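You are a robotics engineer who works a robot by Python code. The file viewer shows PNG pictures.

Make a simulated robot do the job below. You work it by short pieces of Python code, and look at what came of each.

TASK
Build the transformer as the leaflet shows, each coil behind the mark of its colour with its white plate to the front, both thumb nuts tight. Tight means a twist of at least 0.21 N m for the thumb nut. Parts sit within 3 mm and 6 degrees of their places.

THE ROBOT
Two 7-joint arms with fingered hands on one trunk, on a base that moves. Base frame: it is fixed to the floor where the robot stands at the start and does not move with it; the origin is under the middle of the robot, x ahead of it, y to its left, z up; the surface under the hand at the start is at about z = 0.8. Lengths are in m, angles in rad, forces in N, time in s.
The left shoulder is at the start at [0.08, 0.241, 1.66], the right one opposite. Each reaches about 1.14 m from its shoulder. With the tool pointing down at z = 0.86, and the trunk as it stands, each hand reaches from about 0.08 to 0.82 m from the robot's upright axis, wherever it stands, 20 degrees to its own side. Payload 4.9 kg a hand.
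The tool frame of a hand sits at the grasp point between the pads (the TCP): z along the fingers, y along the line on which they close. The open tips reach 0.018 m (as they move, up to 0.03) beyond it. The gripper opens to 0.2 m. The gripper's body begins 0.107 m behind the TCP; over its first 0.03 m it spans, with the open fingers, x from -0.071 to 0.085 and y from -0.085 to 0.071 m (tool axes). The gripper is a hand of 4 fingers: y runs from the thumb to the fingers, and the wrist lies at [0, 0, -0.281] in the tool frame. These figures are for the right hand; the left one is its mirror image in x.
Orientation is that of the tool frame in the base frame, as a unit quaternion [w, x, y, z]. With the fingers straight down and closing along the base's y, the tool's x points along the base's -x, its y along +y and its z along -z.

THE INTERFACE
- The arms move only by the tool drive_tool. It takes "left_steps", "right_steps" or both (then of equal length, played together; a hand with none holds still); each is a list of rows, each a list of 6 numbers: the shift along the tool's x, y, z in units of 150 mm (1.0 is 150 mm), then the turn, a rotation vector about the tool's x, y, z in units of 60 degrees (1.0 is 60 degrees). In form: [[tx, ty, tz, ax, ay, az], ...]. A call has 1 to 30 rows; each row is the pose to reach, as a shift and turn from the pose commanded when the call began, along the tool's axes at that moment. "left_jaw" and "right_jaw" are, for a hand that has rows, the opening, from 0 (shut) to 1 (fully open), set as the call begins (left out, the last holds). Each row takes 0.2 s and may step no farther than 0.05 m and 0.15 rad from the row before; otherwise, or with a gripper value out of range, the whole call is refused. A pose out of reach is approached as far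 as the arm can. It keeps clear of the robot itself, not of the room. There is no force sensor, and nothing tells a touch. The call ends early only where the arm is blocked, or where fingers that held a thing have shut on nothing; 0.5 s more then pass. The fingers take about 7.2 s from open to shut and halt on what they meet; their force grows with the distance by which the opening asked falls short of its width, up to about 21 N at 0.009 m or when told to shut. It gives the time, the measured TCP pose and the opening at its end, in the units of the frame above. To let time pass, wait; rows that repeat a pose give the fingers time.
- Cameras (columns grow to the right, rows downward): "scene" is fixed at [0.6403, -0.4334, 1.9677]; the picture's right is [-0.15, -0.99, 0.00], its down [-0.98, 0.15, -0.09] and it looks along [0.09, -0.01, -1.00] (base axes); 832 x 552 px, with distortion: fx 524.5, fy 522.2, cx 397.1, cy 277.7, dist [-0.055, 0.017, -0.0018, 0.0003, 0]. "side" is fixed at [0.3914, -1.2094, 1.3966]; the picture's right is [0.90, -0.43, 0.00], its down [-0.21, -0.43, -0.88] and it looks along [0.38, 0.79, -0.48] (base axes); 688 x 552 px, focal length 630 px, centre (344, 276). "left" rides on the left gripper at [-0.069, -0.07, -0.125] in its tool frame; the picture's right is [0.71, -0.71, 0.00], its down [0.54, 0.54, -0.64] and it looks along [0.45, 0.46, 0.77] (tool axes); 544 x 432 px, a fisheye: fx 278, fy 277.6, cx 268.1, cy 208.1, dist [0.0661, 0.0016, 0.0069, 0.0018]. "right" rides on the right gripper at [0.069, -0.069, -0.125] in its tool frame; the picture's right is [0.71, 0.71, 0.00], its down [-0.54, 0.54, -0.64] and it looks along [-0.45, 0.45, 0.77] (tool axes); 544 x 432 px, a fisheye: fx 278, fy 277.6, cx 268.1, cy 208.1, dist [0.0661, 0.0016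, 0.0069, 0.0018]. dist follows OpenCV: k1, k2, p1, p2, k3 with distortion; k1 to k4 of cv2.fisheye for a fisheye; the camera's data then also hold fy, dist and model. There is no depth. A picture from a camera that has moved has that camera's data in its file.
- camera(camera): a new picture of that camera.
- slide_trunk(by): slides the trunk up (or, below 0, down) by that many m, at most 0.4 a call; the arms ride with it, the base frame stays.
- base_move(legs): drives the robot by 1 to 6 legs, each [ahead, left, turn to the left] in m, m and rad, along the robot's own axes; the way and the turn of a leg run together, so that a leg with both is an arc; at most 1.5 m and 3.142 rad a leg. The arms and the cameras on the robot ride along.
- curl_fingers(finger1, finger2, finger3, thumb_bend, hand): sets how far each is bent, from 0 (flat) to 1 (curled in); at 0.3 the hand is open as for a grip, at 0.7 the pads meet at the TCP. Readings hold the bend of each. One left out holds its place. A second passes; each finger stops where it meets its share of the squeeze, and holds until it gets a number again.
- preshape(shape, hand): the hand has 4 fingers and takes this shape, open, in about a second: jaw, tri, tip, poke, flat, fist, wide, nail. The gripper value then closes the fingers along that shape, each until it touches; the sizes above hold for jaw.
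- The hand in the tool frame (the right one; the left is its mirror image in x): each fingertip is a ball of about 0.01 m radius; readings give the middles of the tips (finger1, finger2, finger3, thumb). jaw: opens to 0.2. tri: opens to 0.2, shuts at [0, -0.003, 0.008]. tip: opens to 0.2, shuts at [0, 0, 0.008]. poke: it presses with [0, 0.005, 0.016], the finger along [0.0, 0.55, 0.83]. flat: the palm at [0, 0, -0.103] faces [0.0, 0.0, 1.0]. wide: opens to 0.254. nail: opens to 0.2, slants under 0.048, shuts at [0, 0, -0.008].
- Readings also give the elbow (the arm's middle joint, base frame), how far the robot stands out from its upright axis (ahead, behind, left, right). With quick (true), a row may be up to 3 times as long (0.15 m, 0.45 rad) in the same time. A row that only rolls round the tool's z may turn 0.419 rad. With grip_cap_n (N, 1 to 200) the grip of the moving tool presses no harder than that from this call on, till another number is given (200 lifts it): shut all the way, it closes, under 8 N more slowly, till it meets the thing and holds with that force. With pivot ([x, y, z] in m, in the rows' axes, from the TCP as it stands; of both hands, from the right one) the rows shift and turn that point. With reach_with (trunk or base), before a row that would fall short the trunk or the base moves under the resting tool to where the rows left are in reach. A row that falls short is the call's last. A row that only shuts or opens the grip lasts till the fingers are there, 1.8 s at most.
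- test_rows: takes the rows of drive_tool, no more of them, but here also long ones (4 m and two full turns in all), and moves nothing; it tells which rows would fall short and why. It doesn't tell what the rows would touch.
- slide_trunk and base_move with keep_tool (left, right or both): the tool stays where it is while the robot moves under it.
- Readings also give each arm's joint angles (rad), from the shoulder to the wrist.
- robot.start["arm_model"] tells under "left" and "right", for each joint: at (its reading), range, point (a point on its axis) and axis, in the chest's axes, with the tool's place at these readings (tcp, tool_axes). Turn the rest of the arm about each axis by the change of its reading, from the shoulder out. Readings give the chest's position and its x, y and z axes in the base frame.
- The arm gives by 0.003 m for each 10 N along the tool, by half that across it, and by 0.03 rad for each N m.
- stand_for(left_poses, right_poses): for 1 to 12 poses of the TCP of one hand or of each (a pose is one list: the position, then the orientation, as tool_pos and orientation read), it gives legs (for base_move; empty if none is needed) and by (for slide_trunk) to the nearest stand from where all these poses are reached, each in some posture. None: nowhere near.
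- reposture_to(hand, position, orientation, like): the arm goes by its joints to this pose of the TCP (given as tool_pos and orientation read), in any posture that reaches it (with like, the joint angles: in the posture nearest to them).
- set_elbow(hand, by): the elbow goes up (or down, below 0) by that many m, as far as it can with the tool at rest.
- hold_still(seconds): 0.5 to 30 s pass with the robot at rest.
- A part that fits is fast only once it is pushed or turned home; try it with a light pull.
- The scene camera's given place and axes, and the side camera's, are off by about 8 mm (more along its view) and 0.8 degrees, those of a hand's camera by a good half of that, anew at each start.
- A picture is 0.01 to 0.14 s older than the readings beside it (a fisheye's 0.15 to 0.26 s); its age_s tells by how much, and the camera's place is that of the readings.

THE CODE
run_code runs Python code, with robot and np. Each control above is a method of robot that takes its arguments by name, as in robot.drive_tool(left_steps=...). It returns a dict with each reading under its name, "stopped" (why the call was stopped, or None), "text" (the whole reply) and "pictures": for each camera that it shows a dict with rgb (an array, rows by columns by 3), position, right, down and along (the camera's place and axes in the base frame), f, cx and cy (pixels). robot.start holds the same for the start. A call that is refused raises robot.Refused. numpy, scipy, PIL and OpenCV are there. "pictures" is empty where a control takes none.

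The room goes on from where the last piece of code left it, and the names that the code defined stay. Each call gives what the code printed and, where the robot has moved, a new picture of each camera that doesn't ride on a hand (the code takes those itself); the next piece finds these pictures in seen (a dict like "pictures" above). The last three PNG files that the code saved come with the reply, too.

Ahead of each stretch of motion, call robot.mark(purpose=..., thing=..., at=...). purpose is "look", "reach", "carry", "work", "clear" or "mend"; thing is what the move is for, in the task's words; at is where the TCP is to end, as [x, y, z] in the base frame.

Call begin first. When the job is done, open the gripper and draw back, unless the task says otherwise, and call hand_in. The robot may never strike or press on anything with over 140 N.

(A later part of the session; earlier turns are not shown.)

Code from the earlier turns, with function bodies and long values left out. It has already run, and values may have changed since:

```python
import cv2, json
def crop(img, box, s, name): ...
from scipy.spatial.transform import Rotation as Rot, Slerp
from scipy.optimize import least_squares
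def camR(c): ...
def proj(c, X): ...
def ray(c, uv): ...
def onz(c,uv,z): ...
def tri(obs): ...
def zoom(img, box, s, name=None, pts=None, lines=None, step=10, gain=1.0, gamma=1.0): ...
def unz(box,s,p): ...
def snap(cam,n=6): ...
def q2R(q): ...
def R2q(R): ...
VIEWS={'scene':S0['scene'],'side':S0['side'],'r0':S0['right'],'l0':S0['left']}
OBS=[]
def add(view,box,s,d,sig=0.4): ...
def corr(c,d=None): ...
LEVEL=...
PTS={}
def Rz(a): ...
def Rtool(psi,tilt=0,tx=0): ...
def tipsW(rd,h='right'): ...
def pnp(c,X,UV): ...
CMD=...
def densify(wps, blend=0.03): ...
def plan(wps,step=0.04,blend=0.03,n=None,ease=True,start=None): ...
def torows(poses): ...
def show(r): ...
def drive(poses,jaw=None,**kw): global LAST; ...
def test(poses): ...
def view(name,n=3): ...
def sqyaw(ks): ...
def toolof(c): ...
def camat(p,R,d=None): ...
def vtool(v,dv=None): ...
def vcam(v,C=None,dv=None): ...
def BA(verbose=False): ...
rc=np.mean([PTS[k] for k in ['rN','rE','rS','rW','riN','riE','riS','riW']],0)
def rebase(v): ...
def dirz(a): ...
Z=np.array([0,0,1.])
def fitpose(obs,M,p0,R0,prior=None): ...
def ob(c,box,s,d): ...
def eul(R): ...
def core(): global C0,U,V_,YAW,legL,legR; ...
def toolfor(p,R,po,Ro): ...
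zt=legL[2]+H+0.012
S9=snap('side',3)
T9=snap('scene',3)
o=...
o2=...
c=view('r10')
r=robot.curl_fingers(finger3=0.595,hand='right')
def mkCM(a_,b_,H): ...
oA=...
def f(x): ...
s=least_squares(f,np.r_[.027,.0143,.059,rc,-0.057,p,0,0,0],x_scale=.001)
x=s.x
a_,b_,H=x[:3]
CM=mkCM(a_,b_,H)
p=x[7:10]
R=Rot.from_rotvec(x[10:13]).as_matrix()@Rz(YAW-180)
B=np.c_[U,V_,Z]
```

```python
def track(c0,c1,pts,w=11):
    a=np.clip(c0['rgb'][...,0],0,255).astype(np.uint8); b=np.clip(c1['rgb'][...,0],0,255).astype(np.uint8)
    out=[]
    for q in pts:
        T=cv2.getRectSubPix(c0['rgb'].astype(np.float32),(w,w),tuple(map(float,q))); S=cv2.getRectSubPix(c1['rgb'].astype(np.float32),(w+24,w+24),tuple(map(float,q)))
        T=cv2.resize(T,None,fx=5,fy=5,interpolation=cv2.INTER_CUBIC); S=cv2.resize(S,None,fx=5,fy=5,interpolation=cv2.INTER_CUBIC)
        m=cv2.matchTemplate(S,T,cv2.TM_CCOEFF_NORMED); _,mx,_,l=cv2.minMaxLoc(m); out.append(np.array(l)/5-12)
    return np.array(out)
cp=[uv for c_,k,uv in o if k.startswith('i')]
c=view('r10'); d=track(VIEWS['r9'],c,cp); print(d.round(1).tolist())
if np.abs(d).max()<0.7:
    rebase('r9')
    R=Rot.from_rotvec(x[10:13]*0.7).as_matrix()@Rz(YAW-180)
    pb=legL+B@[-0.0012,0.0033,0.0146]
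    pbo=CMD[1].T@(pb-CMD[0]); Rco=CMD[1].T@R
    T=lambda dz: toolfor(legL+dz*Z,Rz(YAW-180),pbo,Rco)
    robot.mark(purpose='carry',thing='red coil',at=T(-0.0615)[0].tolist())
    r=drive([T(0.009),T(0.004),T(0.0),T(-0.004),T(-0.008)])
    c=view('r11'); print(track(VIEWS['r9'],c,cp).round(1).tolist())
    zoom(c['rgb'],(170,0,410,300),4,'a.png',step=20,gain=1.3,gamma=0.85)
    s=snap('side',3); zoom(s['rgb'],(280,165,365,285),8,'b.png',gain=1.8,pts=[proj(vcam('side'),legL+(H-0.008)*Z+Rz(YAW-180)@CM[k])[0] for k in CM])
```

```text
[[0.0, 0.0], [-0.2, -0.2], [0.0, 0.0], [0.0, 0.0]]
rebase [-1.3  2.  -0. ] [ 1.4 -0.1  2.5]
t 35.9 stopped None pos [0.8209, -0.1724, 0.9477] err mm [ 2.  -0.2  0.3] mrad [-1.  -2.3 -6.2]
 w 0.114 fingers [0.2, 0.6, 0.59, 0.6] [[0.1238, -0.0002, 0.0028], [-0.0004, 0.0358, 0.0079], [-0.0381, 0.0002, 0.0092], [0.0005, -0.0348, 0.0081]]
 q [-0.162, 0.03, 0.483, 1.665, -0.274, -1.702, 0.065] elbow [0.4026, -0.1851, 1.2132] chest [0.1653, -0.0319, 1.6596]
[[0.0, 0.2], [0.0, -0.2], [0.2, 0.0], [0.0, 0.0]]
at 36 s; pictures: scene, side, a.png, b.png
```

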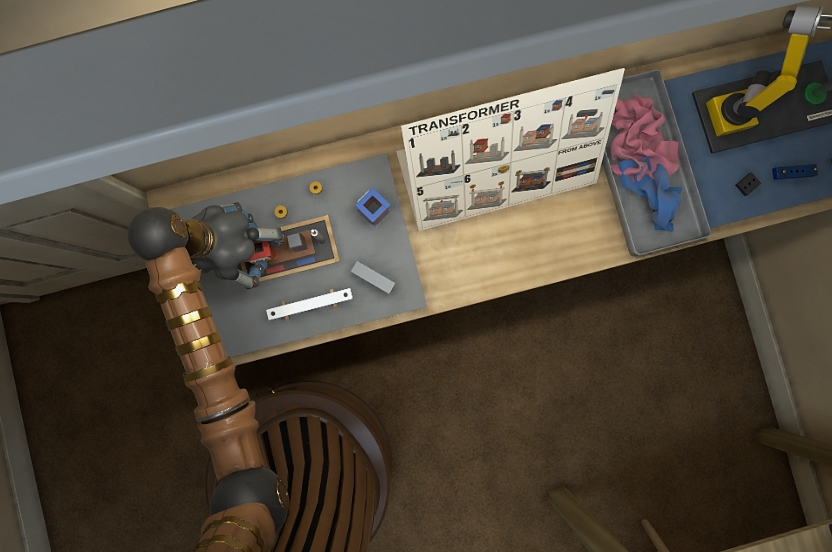

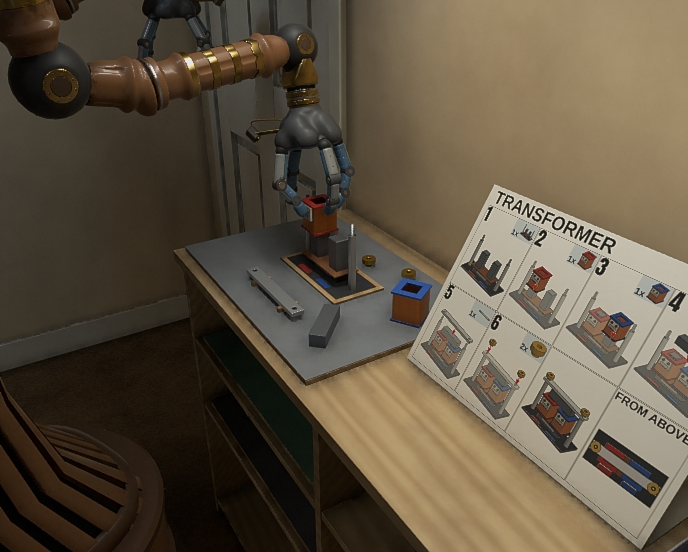

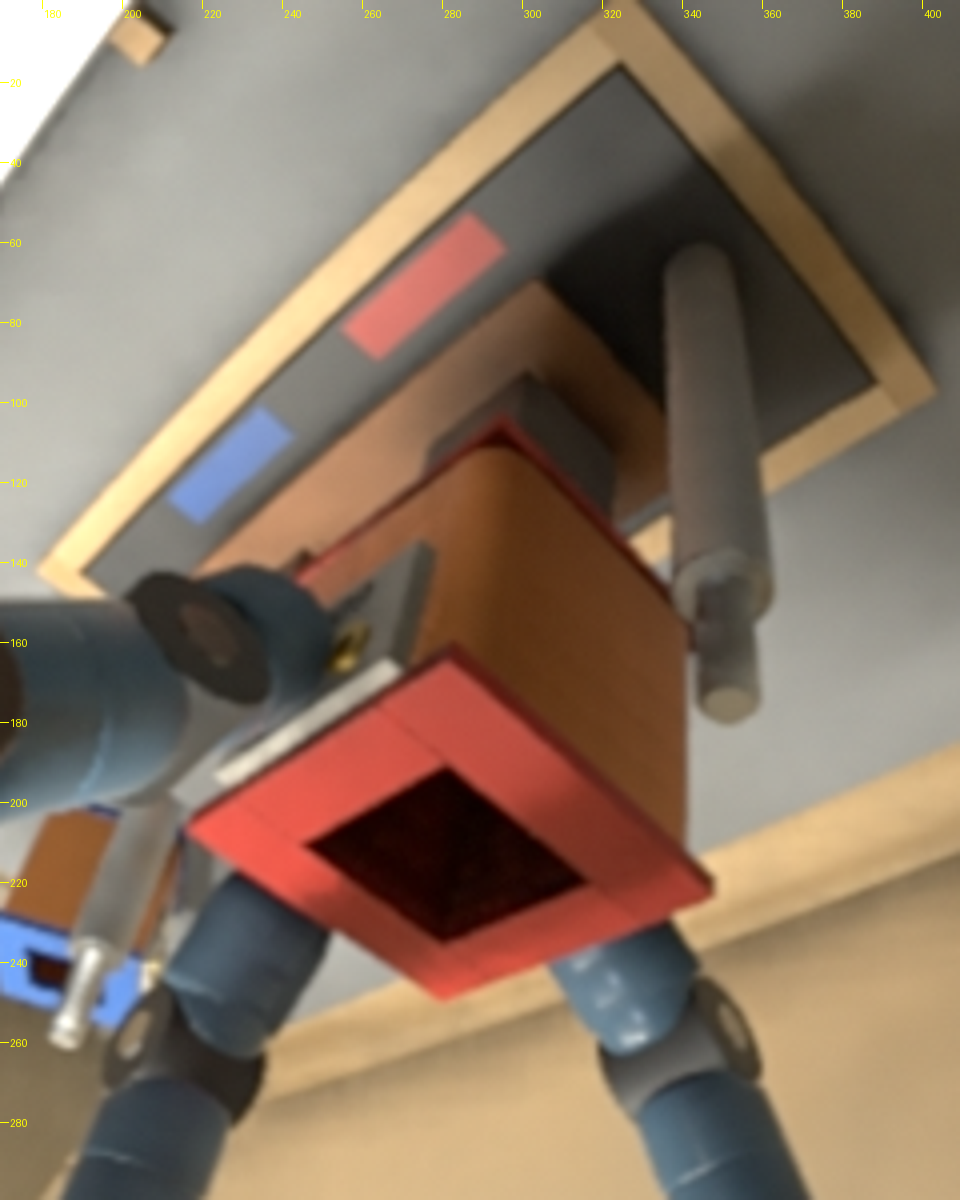

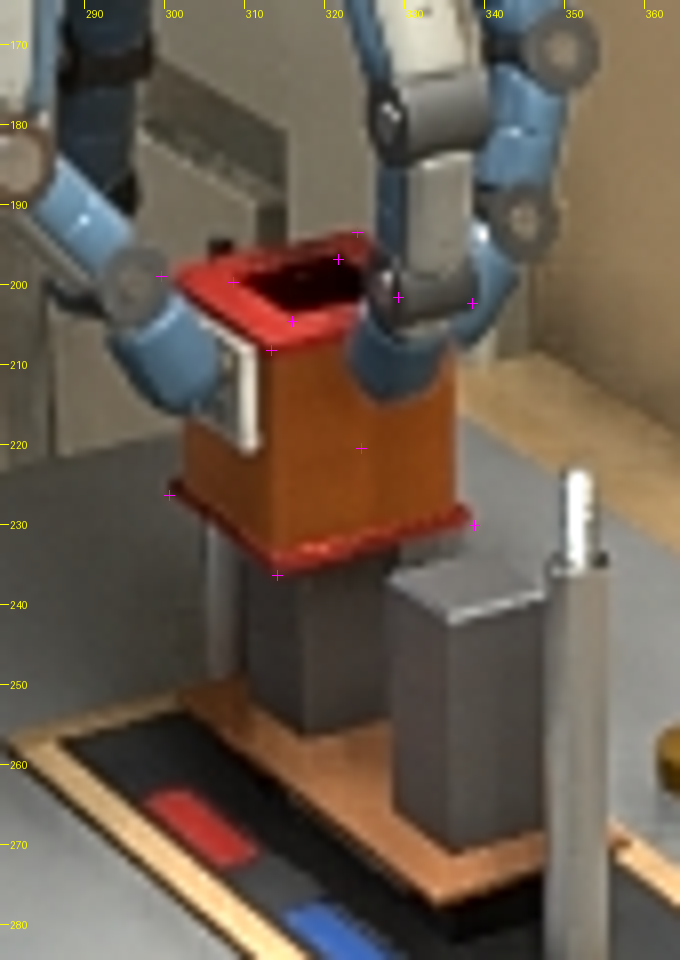

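```python
r=drive(plan([T(-0.0615)],n=7))
c=view('r12'); d=track(VIEWS['r9'],c,cp); print(d.round(1).tolist())
zoom(c['rgb'],(130,0,430,300),4,'a.png',step=20,gain=1.3,gamma=0.85)
if np.median(np.abs(d))<1.5 and not r['stopped']:
    robot.mark(purpose='clear',thing='red coil',at=(CMD[0]+0.1*Z).tolist())
    r=robot.curl_fingers(finger1=0.2,finger2=0.53,finger3=0.575,thumb_bend=0.53,hand='right'); LAST=r; show(r)
    c=view('r13'); print(track(VIEWS['r12'],c,cp).round(1).tolist())
    zoom(c['rgb'],(130,0,430,300),4,'b.png',step=20,gain=1.3,gamma=0.85)
s=snap('side',3); zoom(s['rgb'],(280,175,365,295),8,'c.png',gain=1.8)
```

```text
t 37.5 stopped None pos [0.8189, -0.1716, 0.8963] err mm [-0.   0.6  2.4] mrad [-2.5 -1.  -6.4]
 w 0.114 fingers [0.2, 0.6, 0.59, 0.6] [[0.1238, -0.0002, 0.0028], [-0.0004, 0.0358, 0.0079], [-0.0381, 0.0002, 0.0092], [0.0005, -0.0348, 0.0081]]
 q [-0.155, 0.035, 0.48, 1.532, -0.274, -1.578, 0.096] elbow [0.4035, -0.1857, 1.2147] chest [0.1653, -0.0318, 1.6596]
[[0.2, -0.6], [1.0, -0.2], [12.0, 2.6], [-1.0, 0.0]]
t 38.8 stopped None pos [0.8188, -0.1712, 0.8966] err mm [-0.1  1.   2.7] mrad [-1.  -2.3 -6.2]
 w 0.1265 fingers [0.16, 0.54, 0.57, 0.53] [[0.1307, -0.0006, -0.0018], [0.0013, 0.0512, 0.0082], [-0.0418, -0.0003, 0.0098], [-0.0005, -0.0522, 0.0083]]
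 q [-0.155, 0.035, 0.48, 1.532, -0.274, -1.578, 0.096] elbow [0.4017, -0.1837, 1.2131] chest [0.1652, -0.0323, 1.6595]
[[-0.6, 0.2], [0.0, 0.6], [-1.4, 1.6], [-0.4, 0.4]]
at 39 s; pictures: scene, side, a.png, b.png, c.png
```

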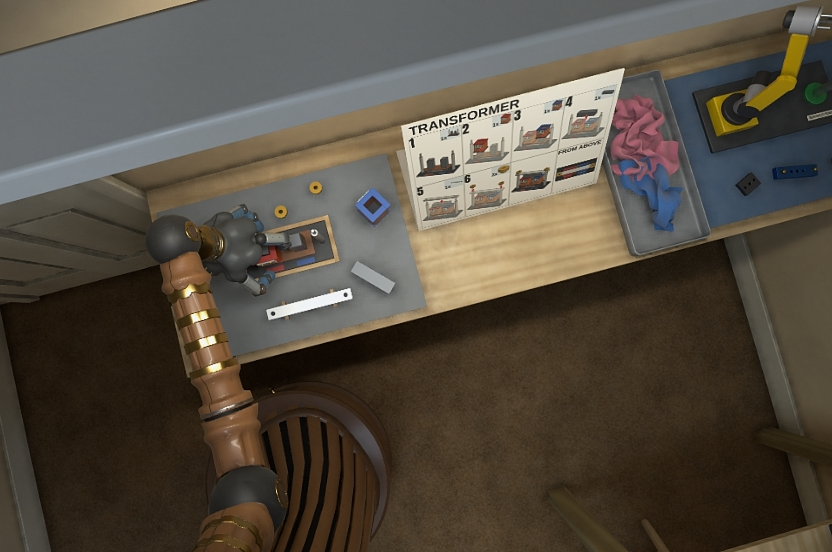

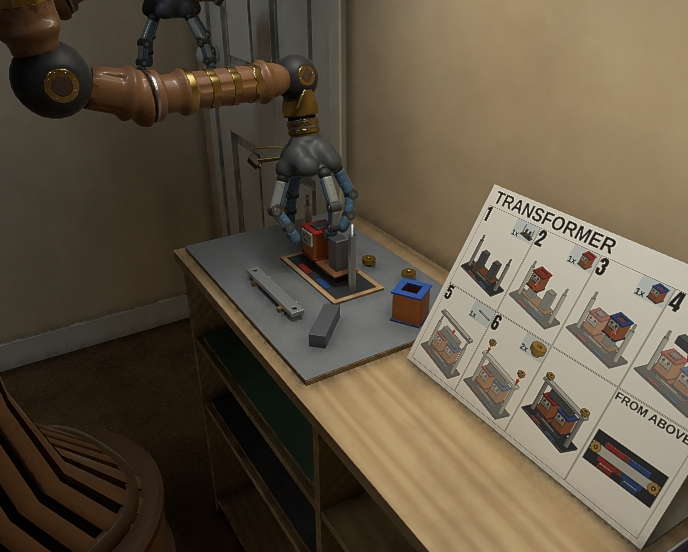

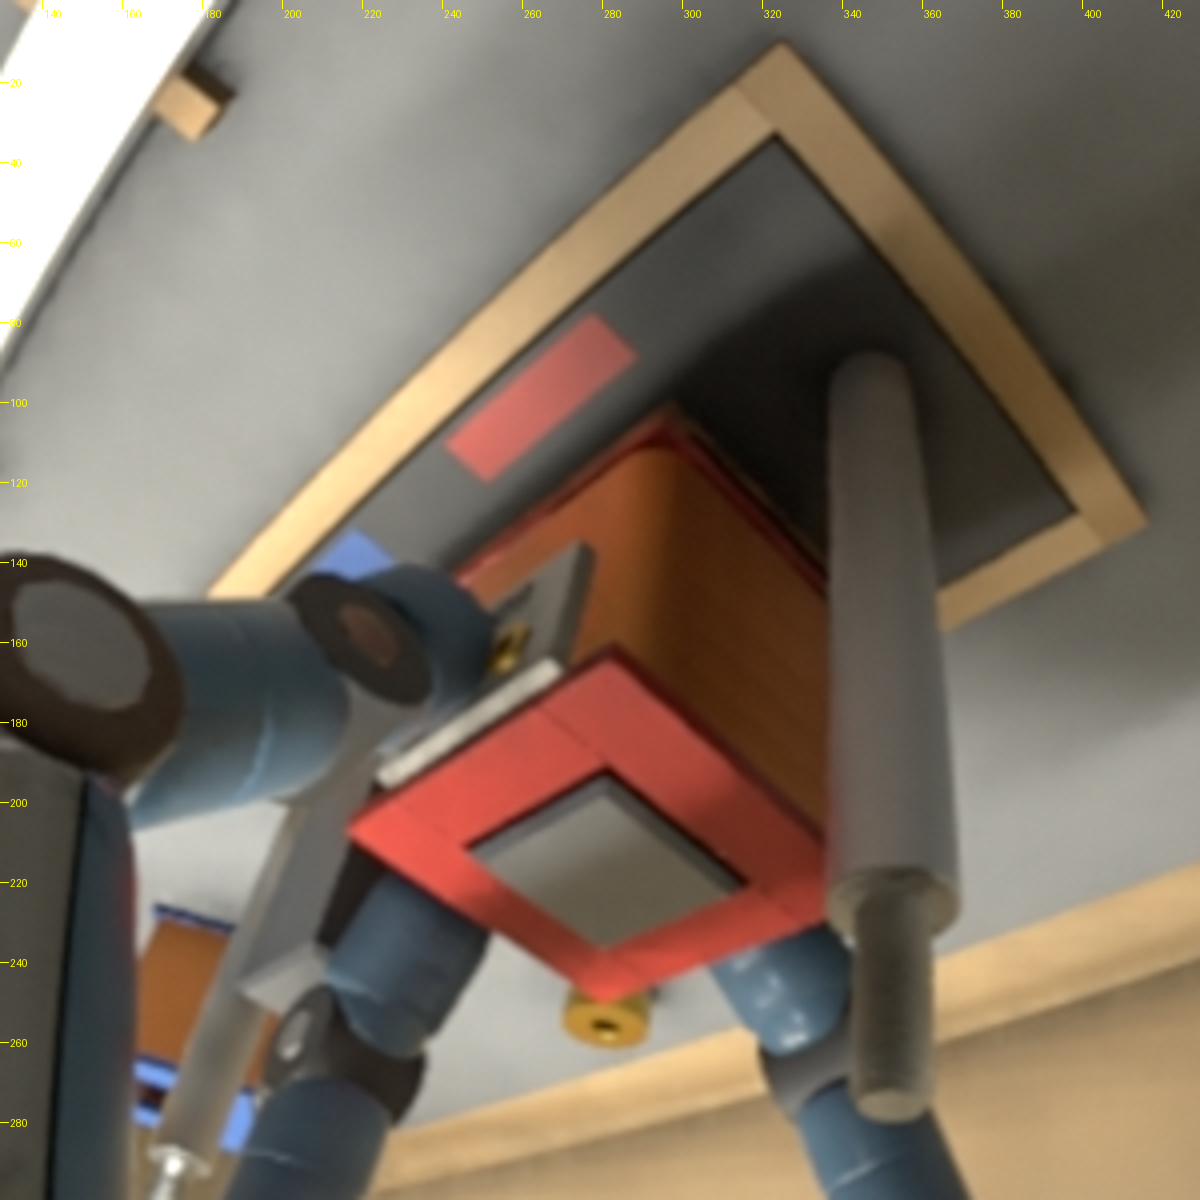

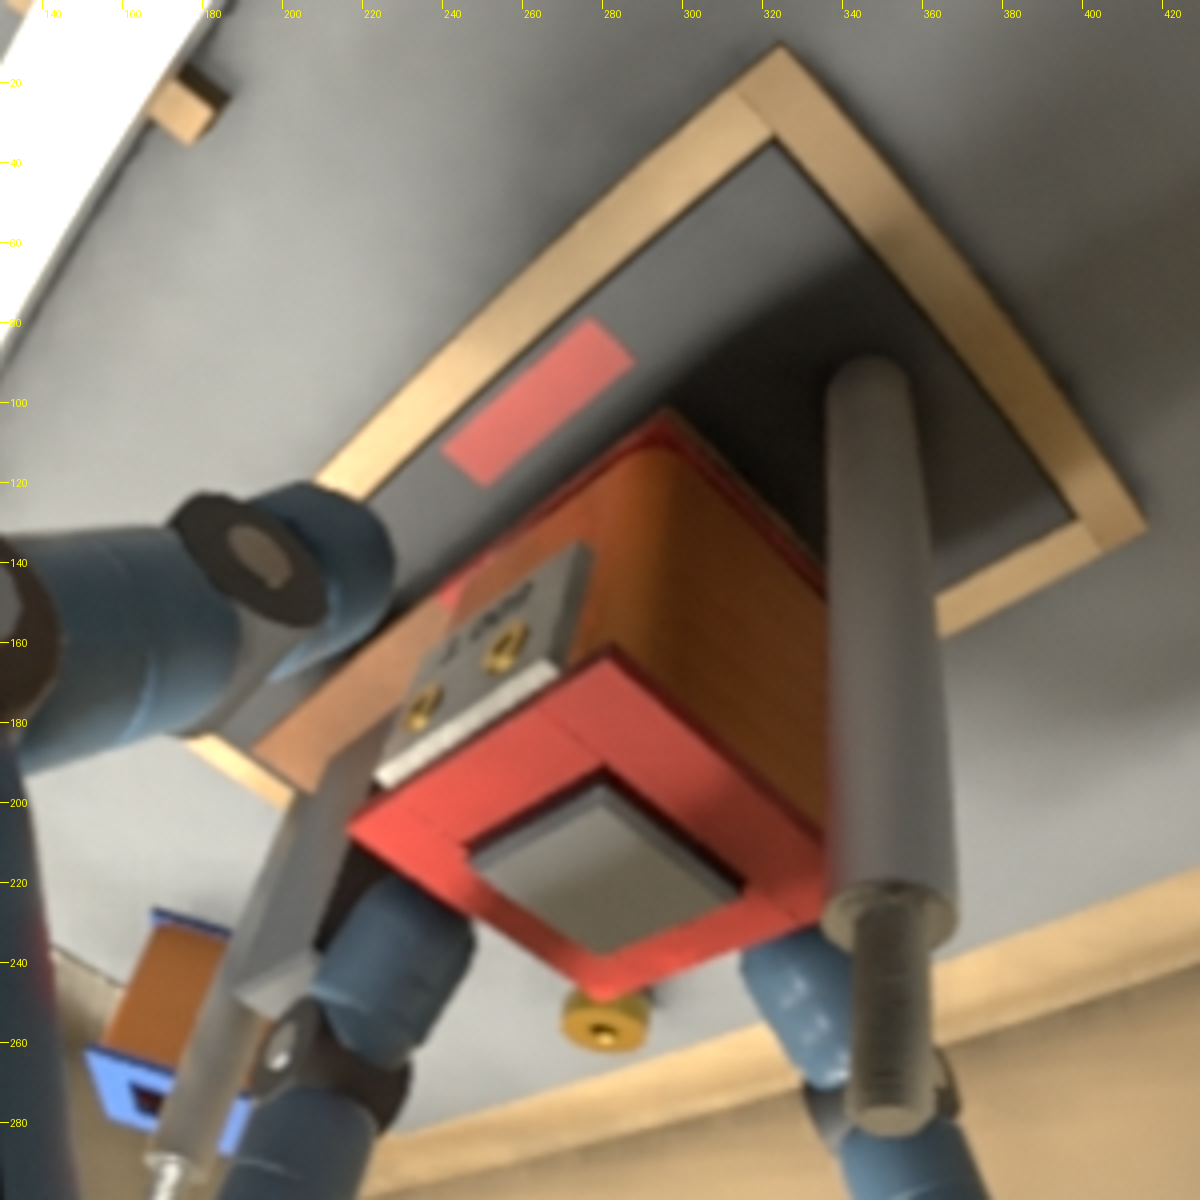

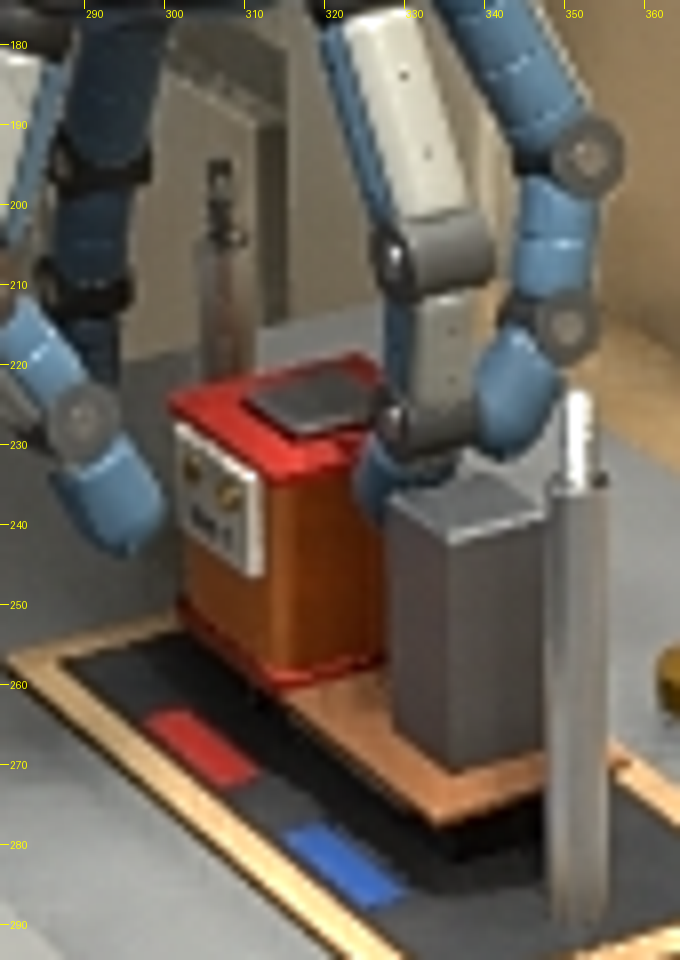

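```python
add('r13',(130,0),4,dict(foFL=(780,43),fiFL=(774,136),foBL=(1149,528),fiBL=(1079,519),mr=(538,403),sL=(890,1120),shL=(889,917),n1=(604,1032),pFR=(246,752),fiFR=(227,733),bS=(83,1049)),0.5)
add('r11',(170,0),4,dict(fiFL=(621,61),foBL=(938,392),fiBL=(879,384),foFR=(35,571),fiFR=(83,571),mr=(424,287),mb=(230,465),pFL=(541,280),sL=(728,704),sR=(65,1042),lLbFL=(528,370)),0.5)
BA(); core(); B=np.c_[U,V_,Z]
# finger joints from the side pictures
def onplane(c,uv,p,n):
    d=ray(c,uv); o_=np.array(c['position']); return o_+d*((p-o_)@n)/(d@n)
cd=vcam('side')
pt,Rt=vtool('r0')
for q in [(855,862),(893,993),(160,972),(123,1130)]: print('open',np.round(Rt.T@(onplane(cd,unz((190,0),5,q),pt+Rt@[0,-0.011,0],Rt[:,1])-pt),4))
pt,Rt=vtool('r9')
for q in [(207,297),(316,411),(690,207)]: print('0.6',np.round(Rt.T@(onplane(cd,unz((250,130),7,q),pt+Rt@[-0.011,0,0],Rt[:,0])-pt),4))
pt,Rt=vtool('r13')
for q in [(82,418),(592,153),(567,325)]: print('0.53',np.round(Rt.T@(onplane(cd,unz((280,175),8,q),pt+Rt@[-0.011,0,0],Rt[:,0])-pt),4))
```

```text
scene [-9.2 -0.2  1.1 13.7 -2.5 13.6] +- [3.5 3.3 2.  3.  3.1 1.8]
side [-1.4  0.6 10.9 -7.9  7.5  9.8] +- [1.8 1.7 2.2 1.6 1.6 1.5]
right [-5.1 -4.   3.3 -5.9  6.5 10.3] +- [0.5 0.5 0.5 1.8 1.8 1.8]
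scene rms 0.54 [('n1', [1.8, -0.1]), ('n2', [4.1, 2.5])] 
r0 rms 0.32 [('sR', [0.1, 1.3]), ('n2', [-0.7, 1.1])] [-0.3  0.1  1.   7.1 -0.5  0.9]
side rms 0.55 [('n1', [-0.5, -3.7]), ('n2', [-2.1, -2.2]), ('riS', [-1.3, -0.0]), ('riN', [1.1, 0.4]), ('matBL', [-0.4, 1.2])] 
l0 rms 0.32 [] 
r1 rms 0.35 [] [ 0.9  1.   0.1  9.4 -2.   0.5]
r2 rms 1.39 [('n1', [-10.2, -0.7])] [-0.4 -0.4 -1.5 -3.1 -0.1 -4.6]
r3 rms 0.34 [] [-0.2 -0.6  0.1  0.7  0.7 -2.2]
r7 rms 0.23 [] [-0.  -0.   0.7  0.9  0.  -2.1]
r9 rms 0.39 [('hR', [0.3, -1.1]), ('matFR', [0.2, -1.5])] [-0.3  0.6  0.7 -2.1 -2.6  2.9]
r13 rms 8.98 [('foBL', [0.4, 1.7]), ('n1', [31.3, -22.8]), ('fiFR', [-14.8, -6.7]), ('bS', [-0.1, 2.3])] [ 0.6 -0.7 -1.1  5.1 17.   1.3]
r11 rms 0.33 [] [ 0.5 -0.1  0.5 -2.1 -1.   3.2]
tips [[-1.5, -1.4], [-1.1, -0.6], [1.4, -2.7], [0.5, -1.0], [-1.5, 0.2], [0.3, 1.1]]
legs [ 0.8202 -0.1722  0.9043] [ 0.8284 -0.241   0.9043] studs [ 0.8149 -0.1252  0.9501] [ 0.8349 -0.2862  0.9498] yaw 7.13
open [-0.0914 -0.011  -0.057 ]
open [-0.1037 -0.011  -0.0186]
open [ 0.0936 -0.011  -0.0554]
open [ 0.1062 -0.011  -0.0164]
0.6 [-0.011  -0.0744 -0.0507]
0.6 [-0.011  -0.0493 -0.0167]
0.6 [-0.011   0.0701 -0.0498]
0.53 [-0.011  -0.0657 -0.0192]
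0.53 [-0.011   0.0779 -0.0567]
0.53 [-0.011   0.0656 -0.0165]
at 39 s; pictures: none, as the robot has not moved
```

```python
OBS[:]=[o for o in OBS if not(o[0]=='r13' and o[1] in('n1','fiFR'))]
add('r13',(130,0),4,dict(n2=(604,1032)),0.5)
BA(); core(); B=np.c_[U,V_,Z]
FT=np.array([ # bend, mid r,z, distal r,z, tip r,z
 [0.0,0.104,-0.062,0.130,-0.032,0.146,-0.013],[0.15,0.099,-0.059,0.121,-0.025,0.132,-0.002],[0.3,0.093,-0.056,0.106,-0.017,0.110,0.008],
 [0.41,0.083,-0.050,0.086,-0.010,0.081,0.015],[0.53,0.076,-0.052,0.065,-0.014,0.052,0.010],[0.6,0.072,-0.050,0.050,-0.015,0.035,0.008],[0.7,0.058,-0.042,0.030,-0.010,0.010,0.008]])
def handpts(b):
    P=[]
    for bi,d,nm in zip(b,[[1,0],[0,1],[-1,0],[0,-1]],['f1','f2','f3','th']):
        k=np.r_[0.055,-0.108,[np.interp(bi,FT[:,0],FT[:,j]) for j in range(1,7)]].reshape(4,2)
        for i,rad in enumerate([.014,.012,.0105]):
            for t in np.linspace(0,1,7 if i==0 else 5):
                q=k[i]*(1-t)+k[i+1]*t; P.append(([d[0]*q[0],d[1]*q[0],q[1]],rad,nm))
        P.append(([d[0]*.05,d[1]*.05,-.128],.024,'body'))
    for a in range(0,360,30): P.append(([.04*np.cos(np.radians(a)),.04*np.sin(np.radians(a)),-.128],.025,'body'))
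    P+=[([0,0,-.14],.037,'body'),([0,0,-.2],.04,'cuff'),([0,0,-.281],.042,'wrist'),([.075,-.075,-.135],.022,'cam')]
    return np.array([p[0] for p in P]),np.array([p[1] for p in P]),[p[2] for p in P]
def dbox(X,c,h,yaw):
    q=np.abs((X-c)@Rz(yaw))-h; return np.linalg.norm(np.maximum(q,0),axis=1)+np.minimum(q.max(1),0)
def dcyl(X,top,r):
    q=np.c_[np.linalg.norm(X[:,:2]-top[:2],axis=1)-r,X[:,2]-top[2]]; return np.linalg.norm(np.maximum(q,0),axis=1)+np.minimum(q.max(1),0)
ltop=tri([(vcam('scene'),unz((395,60),5,(32,328))),(vcam('side'),unz((400,180),3.5,(332,15)))])[0]; lfoot=PTS['leaf']
print((ltop-C0)@B,(lfoot-C0)@B)
def dleaf(X):
    e=ltop-lfoot; n=np.cross(V_,e); n/=np.linalg.norm(n); n*=np.sign(n[2])
    q=np.c_[(X-ltop)@V_,(X-lfoot)@n,X[:,2]-ltop[2]]; return np.linalg.norm(np.maximum(q,0),axis=1)+np.minimum(q.max(1),0)
ZM=PTS['matFL'][2]
bc=np.mean([PTS[k] for k in ['bN','bE','bS','bW','biN','biE','biS','biW']],0); yc=np.mean([PTS[k] for k in ['yN','yE','yS','yW']],0); hc=(PTS['hL']+PTS['hR'])/2
OB=dict(mat=lambda X:X[:,2]-ZM, wall=lambda X:0.215-(X-C0)@U, leaflet=dleaf, shelf=lambda X:dbox(X,C0+0.157*U+(1.35-C0[2])*Z,np.array([.1,1,.035]),YAW),
 postL=lambda X:np.minimum(dcyl(X,PTS['shL'],.0072),dcyl(X,PTS['sL'],.0035)),postR=lambda X:np.minimum(dcyl(X,PTS['shR'],.0072),dcyl(X,PTS['sR'],.0035)),
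 red=lambda X:np.minimum(dbox(X,legL-.033*Z,np.array([.03,.027,.03]),YAW),dbox(X,legL-.03*Z,np.array([.0135,.0135,.03]),YAW)),legR=lambda X:dbox(X,legR-.03*Z,np.array([.0135,.0135,.03]),YAW),
 frame=lambda X:dbox(X,C0-.096*Z,np.array([.054,.108,.01]),YAW), blue=lambda X:dbox(X,bc-.03*Z,np.array([.028,.027,.03]),37.7),
 yoke=lambda X:dbox(X,yc-.012*Z,np.array([.0485,.0135,.012]),51.5), bar=lambda X:dbox(X,hc-.01*Z,np.array([.012,.095,.01]),YAW),
 n1=lambda X:dcyl(X,PTS['n1'],.015),n2=lambda X:dcyl(X,PTS['n2'],.015))
def clear(poses,b,lim=0.03,extra=None,skip=()):
    P,Rr,N=handpts(b)
    if extra is not None: P=np.r_[P,extra]; Rr=np.r_[Rr,np.zeros(len(extra))]; N=N+['load']*len(extra)
    best={}
    seq=[]
    for i,(p,R) in enumerate(poses):
        if i:
            p0,R0=poses[i-1]; rv=Rot.from_matrix(R@R0.T).as_rotvec()
            for t in (.25,.5,.75): seq.append((i-1+t,p0+(p-p0)*t,Rot.from_rotvec(rv*t).as_matrix()@R0))
        seq.append((i,p,R))
    for i,p,R in seq:
        X=p+P@R.T
        for k,fn in OB.items():
            if k in skip: continue
            d=fn(X)-Rr; j=d.argmin()
            if k not in best or d[j]<best[k][0]: best[k]=(d[j],N[j],i)
    print({k:(round(float(v[0])*1000,1),v[1],v[2]) for k,v in best.items() if v[0]<lim})
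    return min(v[0] for v in best.values())
print(bc,sqyaw(['bN','bW','bS','bE']),ZM)
for th in (18,20,22):
    Rg=Rtool(37.7-270,th); pg=bc+dirz(37.7)*0.0025-0.011*Z-Rg@[0,0,0.008]
    print(th); clear([(pg-Rg[:,2]*0.12,Rg),(pg,Rg)],[0.42,0.52,0.5,0.52])
    Rp=Rtool(YAW-90,th); pp=legR-U*0.0025-0.0145*Z-Rp@[0,0,0.008]
    for b1 in (0.33,0.35,0.37,0.39): clear([(pp+0.07*Z,Rp),(pp,Rp)],[b1,0.6,0.35,0.6],lim=0.02)
```

```text
scene [ 0.9  2.5 -0.9 12.1  5.1  8.6] +- [3.1 3.2 1.9 2.8 2.8 1.7]
side [-1.2 -1.9  7.1 -3.7  7.3  2.6] +- [1.7 1.6 2.1 1.4 1.5 1.4]
right [-5.9 -5.5  2.8 -0.7  3.5  2.8] +- [0.4 0.4 0.5 1.4 1.5 1.5]
scene rms 0.21 [] 
r0 rms 0.29 [('sR', [-0.0, 1.0])] [-0.7 -0.5  0.4 -0.7  1.4  0.8]
side rms 0.33 [('riS', [-1.3, 0.2]), ('riN', [1.2, 0.5])] 
l0 rms 0.28 [] 
r1 rms 0.31 [] [ 0.5  0.6 -0.3  1.   0.2  0.2]
r2 rms 0.21 [] [ 0.  -0.7 -1.4 -0.8  0.3  0.2]
r3 rms 0.31 [] [-0.3 -0.2 -0.1 -0.1  0.3 -0.6]
r7 rms 0.18 [] [-0.   0.5  0.3  0.1 -0.5 -0.5]
r9 rms 0.25 [] [-0.5  0.6  1.1 -1.  -0.4 -0.6]
r13 rms 0.25 [] [-0.1  0.  -0.5 -0.3 -0.8  1.5]
r11 rms 0.29 [] [ 0.4 -0.   0.5 -1.2  0.1 -0.4]
tips [[-0.6, -0.5], [-0.9, -1.3], [0.9, -0.2], [0.1, -0.3], [-1.2, 0.2], [0.5, 3.0]]
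legs [ 0.821  -0.1725  0.9023] [ 0.8289 -0.2419  0.9023] studs [ 0.8157 -0.1258  0.9484] [ 0.8347 -0.2883  0.9483] yaw 6.67
[ 0.11905956 -0.29336846  0.16233358] [-0.03235883 -0.29558597 -0.09637447]
[ 0.88719678 -0.41109648  0.86911406] (np.float64(37.5178635440421), np.float64(-52.517355197386536), np.float64(0.05381014185574261), np.float64(0.05364293842804714)) 0.8102489496475295
18
{'mat': (16.0, 'f3', 1), 'leaflet': (8.7, 'f1', 1), 'postR': (18.6, 'f3', 0.5), 'blue': (13.4, 'f2', 1)}
{'postL': (1.5, 'f1', 1), 'red': (7.8, 'f1', 1), 'legR': (8.5, 'f2', 1)}
{'postL': (6.0, 'f1', 1), 'red': (4.9, 'f1', 1), 'legR': (8.5, 'f2', 1)}
{'postL': (10.6, 'f1', 1), 'red': (0.4, 'f1', 1), 'legR': (8.5, 'f2', 1)}
{'postL': (15.2, 'f1', 1), 'red': (-3.7, 'f1', 1), 'legR': (8.5, 'f2', 1)}
20
{'mat': (14.0, 'f3', 1), 'leaflet': (9.2, 'f1', 1), 'postR': (17.1, 'f3', 0.5), 'blue': (13.4, 'f2', 1)}
{'postL': (2.5, 'f1', 1), 'red': (11.2, 'f1', 1), 'legR': (8.5, 'f2', 1)}
{'postL': (7.0, 'f1', 1), 'red': (7.4, 'f1', 1), 'legR': (8.5, 'f2', 1)}
{'postL': (11.5, 'f1', 1), 'red': (2.8, 'f1', 1), 'legR': (8.5, 'f2', 1)}
{'postL': (16.0, 'f1', 1), 'red': (-0.8, 'f1', 1), 'legR': (8.5, 'f2', 1)}
22
{'mat': (12.2, 'f3', 1), 'leaflet': (9.9, 'f1', 1), 'postR': (15.5, 'f3', 0.5), 'blue': (13.4, 'f2', 1)}
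{'postL': (3.7, 'f1', 1), 'red': (14.5, 'f1', 1), 'legR': (8.5, 'f2', 1)}
{'postL': (8.1, 'f1', 1), 'red': (9.8, 'f1', 1), 'legR': (8.5, 'f2', 1)}
{'postL': (12.5, 'f1', 1), 'red': (5.5, 'f1', 1), 'legR': (8.5, 'f2', 1)}
{'postL': (16.9, 'f1', 1), 'red': (2.0, 'f1', 1), 'legR': (8.5, 'f2', 1)}
at 39 s; pictures: none, as the robot has not moved
```

```python
rebase('r13')
Rg=Rtool(37.5-270,20); pg=bc+dirz(37.5)*0.0025-0.0105*Z-Rg@[0,0,0.008]
pre=pg-Rg[:,2]*0.115+0.012*V_
p0=CMD[0].copy()
ps=plan([(p0+0.035*Z,CMD[1]),(p0+0.10*Z-0.01*U,Rtool(-88,-8)),(C0-0.02*U-0.10*V_+0.10*Z,Rtool(-180,12)),(pre,Rg)],step=0.036)
print(len(ps)); m=clear([tuple(CMD)]+ps,LAST['right_bend']); clear(ps[2:],LAST['right_bend']); test(ps)
clear([(pre,Rg),(pg+0.04*Z,Rg),(pg,Rg)],[0.42,0.52,0.39,0.52])
```

```text
rebase [-0.3  0.3  1.3] [ 0.  -1.1 -5.7]
28
{'leaflet': (19.4, 'f1', 28), 'postR': (22.1, 'f3', 28), 'red': (4.7, 'f3', 0), 'legR': (1.8, 'f3', 0)}
{'leaflet': (19.4, 'f1', 25), 'postR': (22.1, 'f3', 25)}
every row is in reach
right fingertips at the last pose, as now bent (base frame): [[0.938, -0.461, 1.021], [0.825, -0.399, 0.967], [0.841, -0.336, 0.951], [0.906, -0.335, 0.967]]
{'mat': (3.0, 'f3', 2), 'leaflet': (9.1, 'f1', 1), 'postR': (7.5, 'f3', 0), 'frame': (22.2, 'f3', 2), 'blue': (13.4, 'f2', 1.75)}
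at 39 s; pictures: scene, side
```

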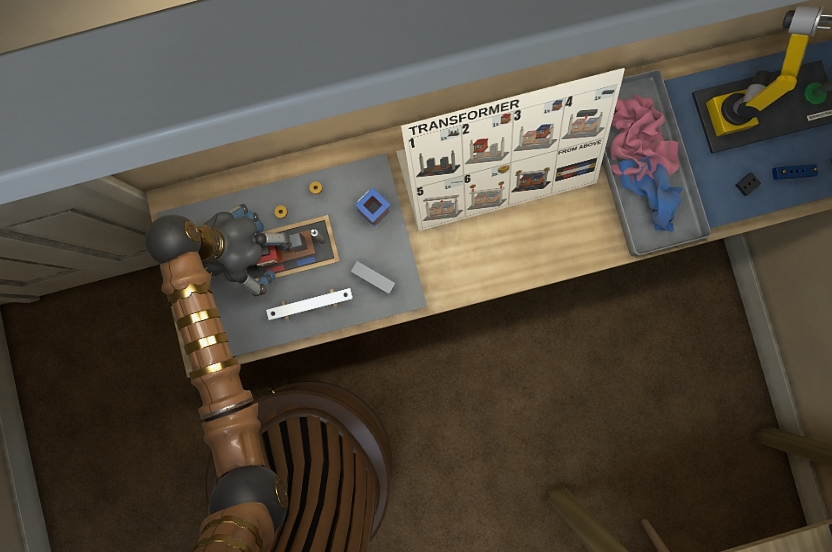

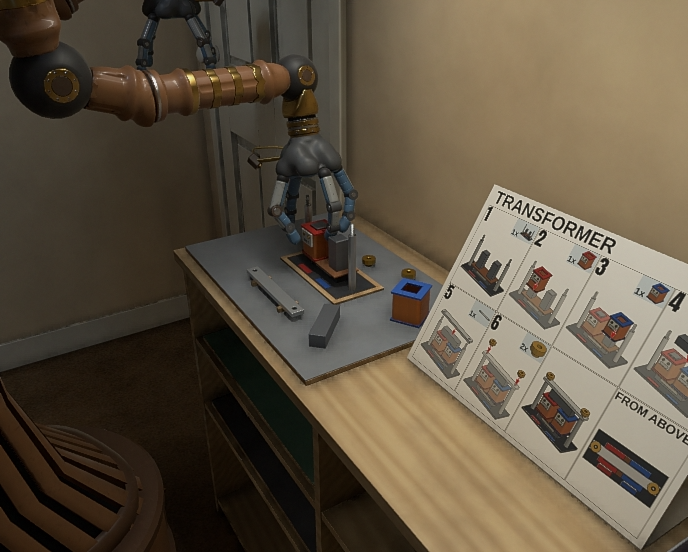

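```python
pre=pg-Rg[:,2]*0.085+0.002*V_; Rpre=Rtool(-216,20)
ps=plan([(p0+0.035*Z,CMD[1]),(p0+0.10*Z-0.01*U,Rtool(-88,-8)),(C0-0.01*U-0.135*V_+0.10*Z,Rtool(-185,14)),(pre,Rpre)],step=0.036)
m=clear(ps[2:],LAST['right_bend']); m2=clear([(pre,Rpre),(pg-0.04*Rg[:,2]*0.3+0.028*Z,Rg),(pg,Rg)],[0.42,0.52,0.39,0.52],skip=('mat',))
print(len(ps))
if m>0.012 and m2>0.006:
    robot.mark(purpose='reach',thing='blue coil',at=pg.tolist())
    r=drive(ps)
    r=robot.curl_fingers(finger1=0.42,finger2=0.52,finger3=0.39,thumb_bend=0.52,hand='right'); LAST=r; show(r)
    c=view('b1'); zoom(c['rgb'],(0,0,544,432),3,'a.png',step=20,gain=1.2)
```

```text
{'leaflet': (20.9, 'f1', 22), 'postR': (26.0, 'th', 17.75)}
{'leaflet': (9.1, 'f1', 2), 'postR': (18.5, 'f3', 1), 'frame': (22.2, 'f3', 2), 'blue': (13.4, 'f2', 1.75)}
25
t 44.2 stopped None pos [0.8717, -0.3829, 0.9461] err mm [ 2.1 -0.5  0.1] mrad [ 3.1 -0.6  1.4]
 w 0.1264 fingers [0.16, 0.53, 0.57, 0.53] [[0.1307, -0.0006, -0.0018], [0.0004, 0.052, 0.0078], [-0.0418, -0.0003, 0.0098], [-0.0005, -0.0522, 0.0083]]
 q [0.14, 0.002, 0.661, 1.669, -0.117, -1.339, 1.929] elbow [0.3901, -0.214, 1.2142] chest [0.1637, -0.032, 1.6593]
t 45.5 stopped None pos [0.8717, -0.3828, 0.9461] err mm [ 2.1 -0.4  0.1] mrad [ 2.8 -0.5  3.2]
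 w 0.1053 fingers [0.31, 0.52, 0.47, 0.52] [[0.107, 0.0002, 0.0093], [-0.0004, 0.0553, 0.0081], [-0.0663, -0.0002, 0.0119], [0.0002, -0.0541, 0.0084]]
 q [0.14, 0.0, 0.66, 1.669, -0.117, -1.337, 1.927] elbow [0.3901, -0.214, 1.2142] chest [0.1636, -0.032, 1.6593]
at 45 s; pictures: scene, side, a.png
```

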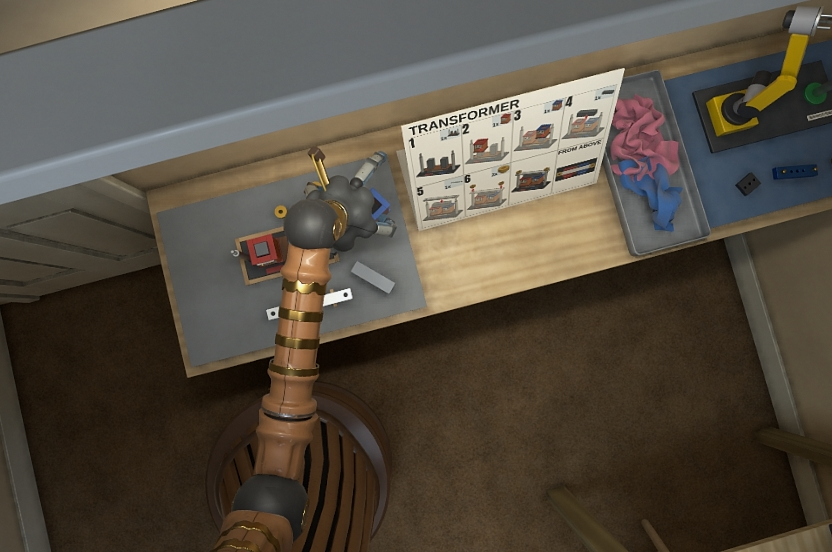

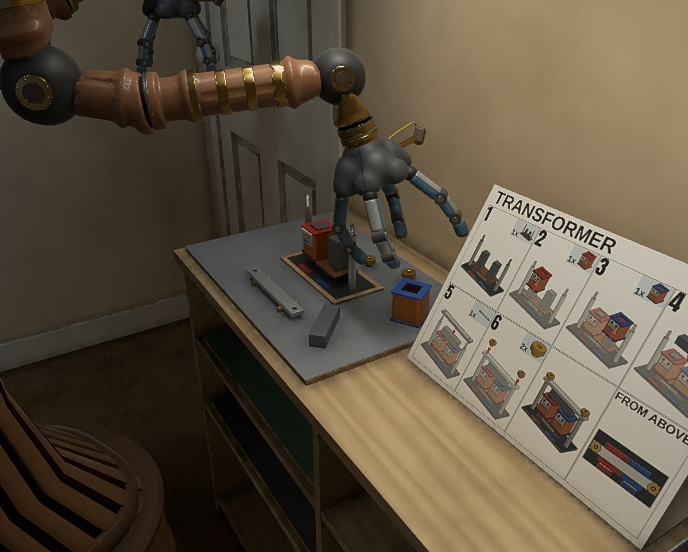

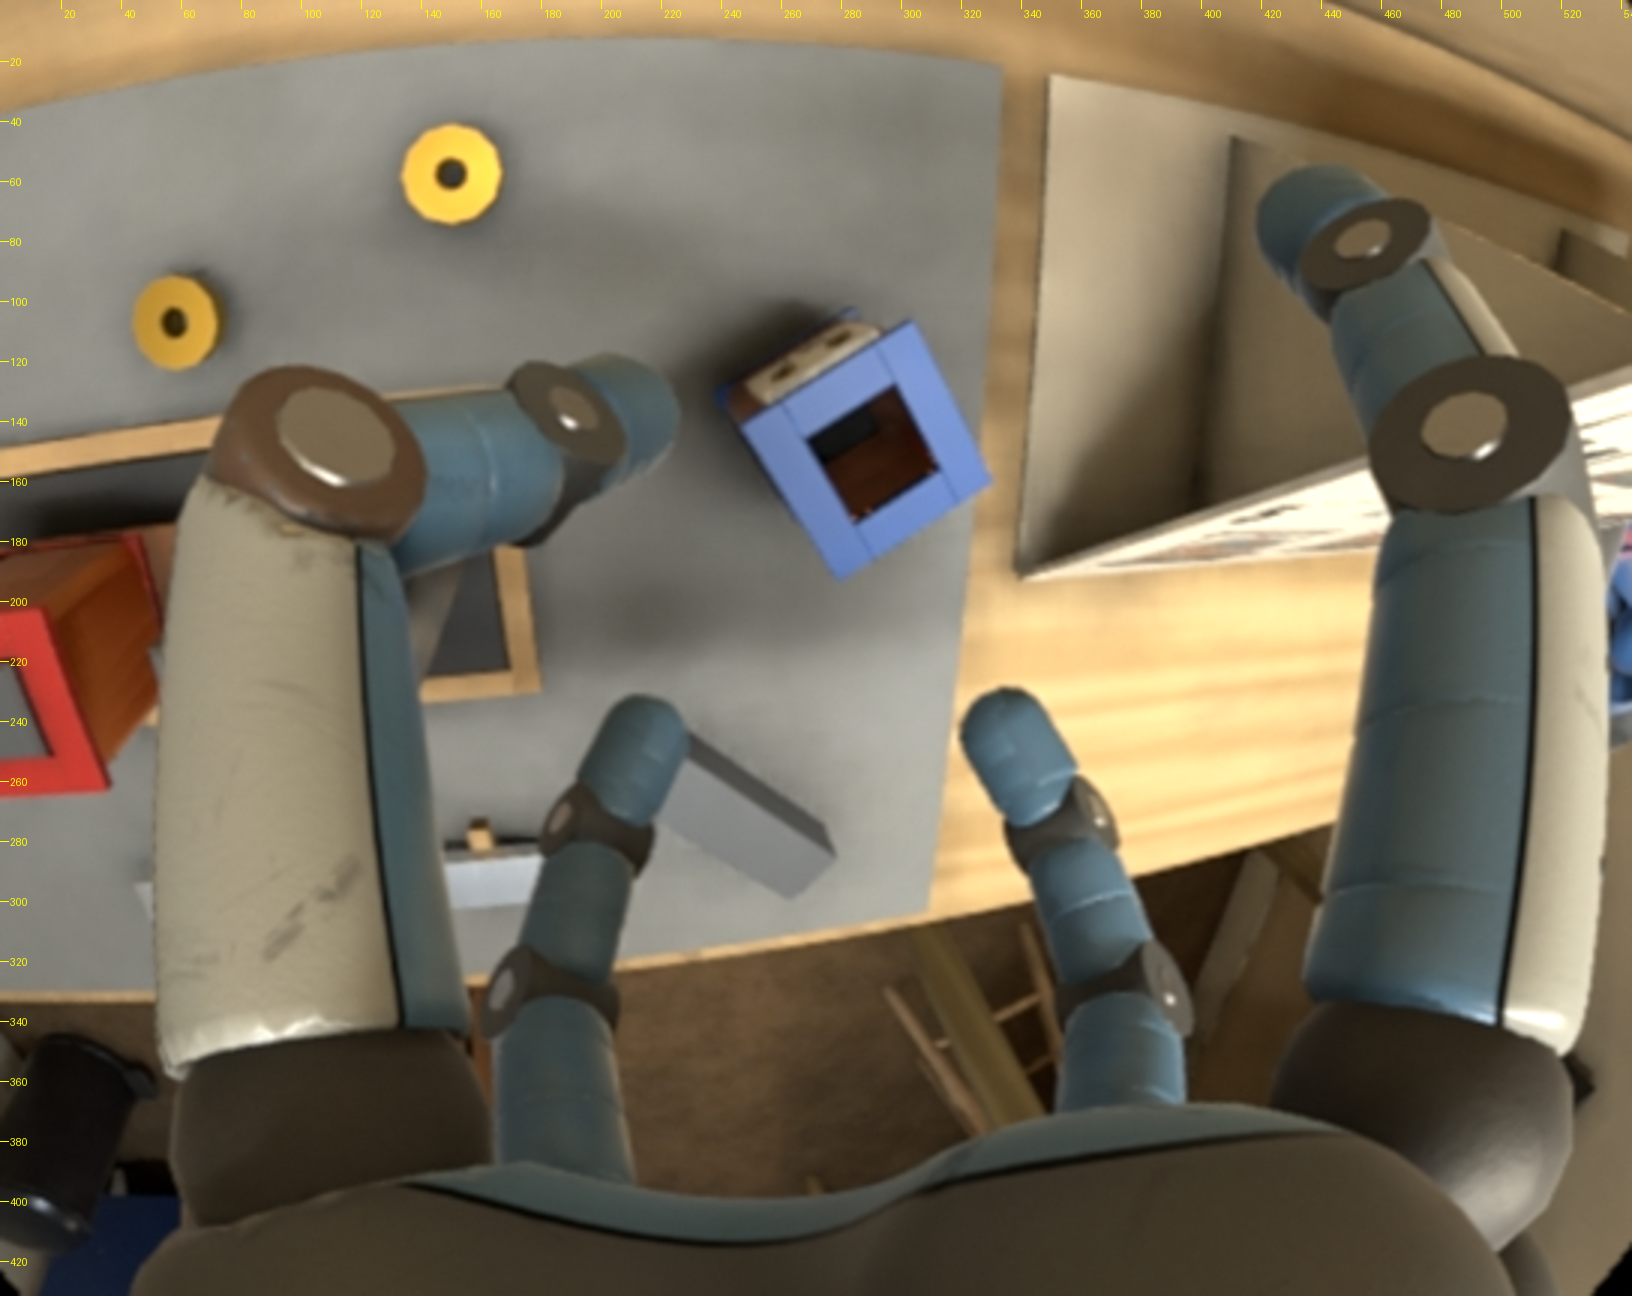

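```python
import time
add('b1',(0,0),3,dict(bN=(911,320),bE=(993,482),bS=(839,582),bW=(741,423),biN=(895,384),biE=(942,468),biS=(855,524),biW=(805,439),n2=(451,174),n1=(174,322),matBR=(1002,65),matFR=(928,910),foFR=(542,691),fiFR=(511,671),yE=(837,856),yS=(791,899),leaf=(1015,578)),0.5)
BA(); core(); B=np.c_[U,V_,Z]
bc=np.mean([PTS[k] for k in ['bN','bE','bS','bW','biN','biE','biS','biW']],0); print(bc,sqyaw(['bN','bW','bS','bE']))
def tipsnow():
    t=robot.test_rows(right_steps=[[0]*6]); k=[k for k in t if 'fingertips' in k][0]
    return np.round((np.array(t[k])-LAST['right_tool_pos'])@q2R(LAST['right_orientation']),3)
print(tipsnow())
```

```text
scene [ 1.   2.5 -0.9 12.1  5.1  8.6] +- [3.1 3.1 1.8 2.7 2.7 1.6]
side [-1.3 -1.6  6.9 -3.9  7.1  2.5] +- [1.7 1.5 2.  1.4 1.5 1.3]
right [-5.9 -5.4  2.7 -0.8  3.9  2.5] +- [0.4 0.4 0.5 1.2 1.4 1.4]
scene rms 0.21 [] 
r0 rms 0.29 [('sR', [-0.1, 1.0])] [-0.8 -0.5  0.4 -0.6  1.3  0.9]
side rms 0.33 [('riS', [-1.3, 0.2]), ('riN', [1.2, 0.5])] 
l0 rms 0.28 [] 
r1 rms 0.31 [] [ 0.4  0.6 -0.3  1.1  0.2  0.3]
r2 rms 0.21 [] [-0.  -0.7 -1.4 -0.8  0.2  0.3]
r3 rms 0.3 [] [-0.3 -0.2 -0.1 -0.1  0.3 -0.5]
r7 rms 0.17 [] [-0.1  0.4  0.3  0.1 -0.4 -0.5]
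r9 rms 0.26 [] [-0.4  0.5  1.1 -1.1 -0.2 -0.2]
r13 rms 0.26 [] [-0.  -0.1 -0.5 -0.4 -0.8  1.8]
r11 rms 0.32 [] [ 0.5 -0.2  0.5 -1.4  0.2 -0.3]
b1 rms 0.27 [] [ 0.2  0.4  0.   0.3 -0.7 -1.1]
tips [[-0.4, -0.5], [-0.8, -1.4], [1.1, -0.1], [0.1, -0.3], [-1.0, 0.2], [0.7, 3.0]]
legs [ 0.821  -0.1727  0.9023] [ 0.8289 -0.242   0.9023] studs [ 0.8157 -0.1259  0.9485] [ 0.8347 -0.2885  0.9484] yaw 6.66
[ 0.88722404 -0.41120349  0.86910392] (np.float64(37.57849227558593), np.float64(-52.56626683293095), np.float64(0.0542910940395363), np.float64(0.05349261639879836))
[[ 0.106  0.     0.009]
 [-0.     0.055  0.007]
 [-0.067  0.001  0.012]
 [-0.    -0.053  0.008]]
at 45 s; pictures: scene, side
```

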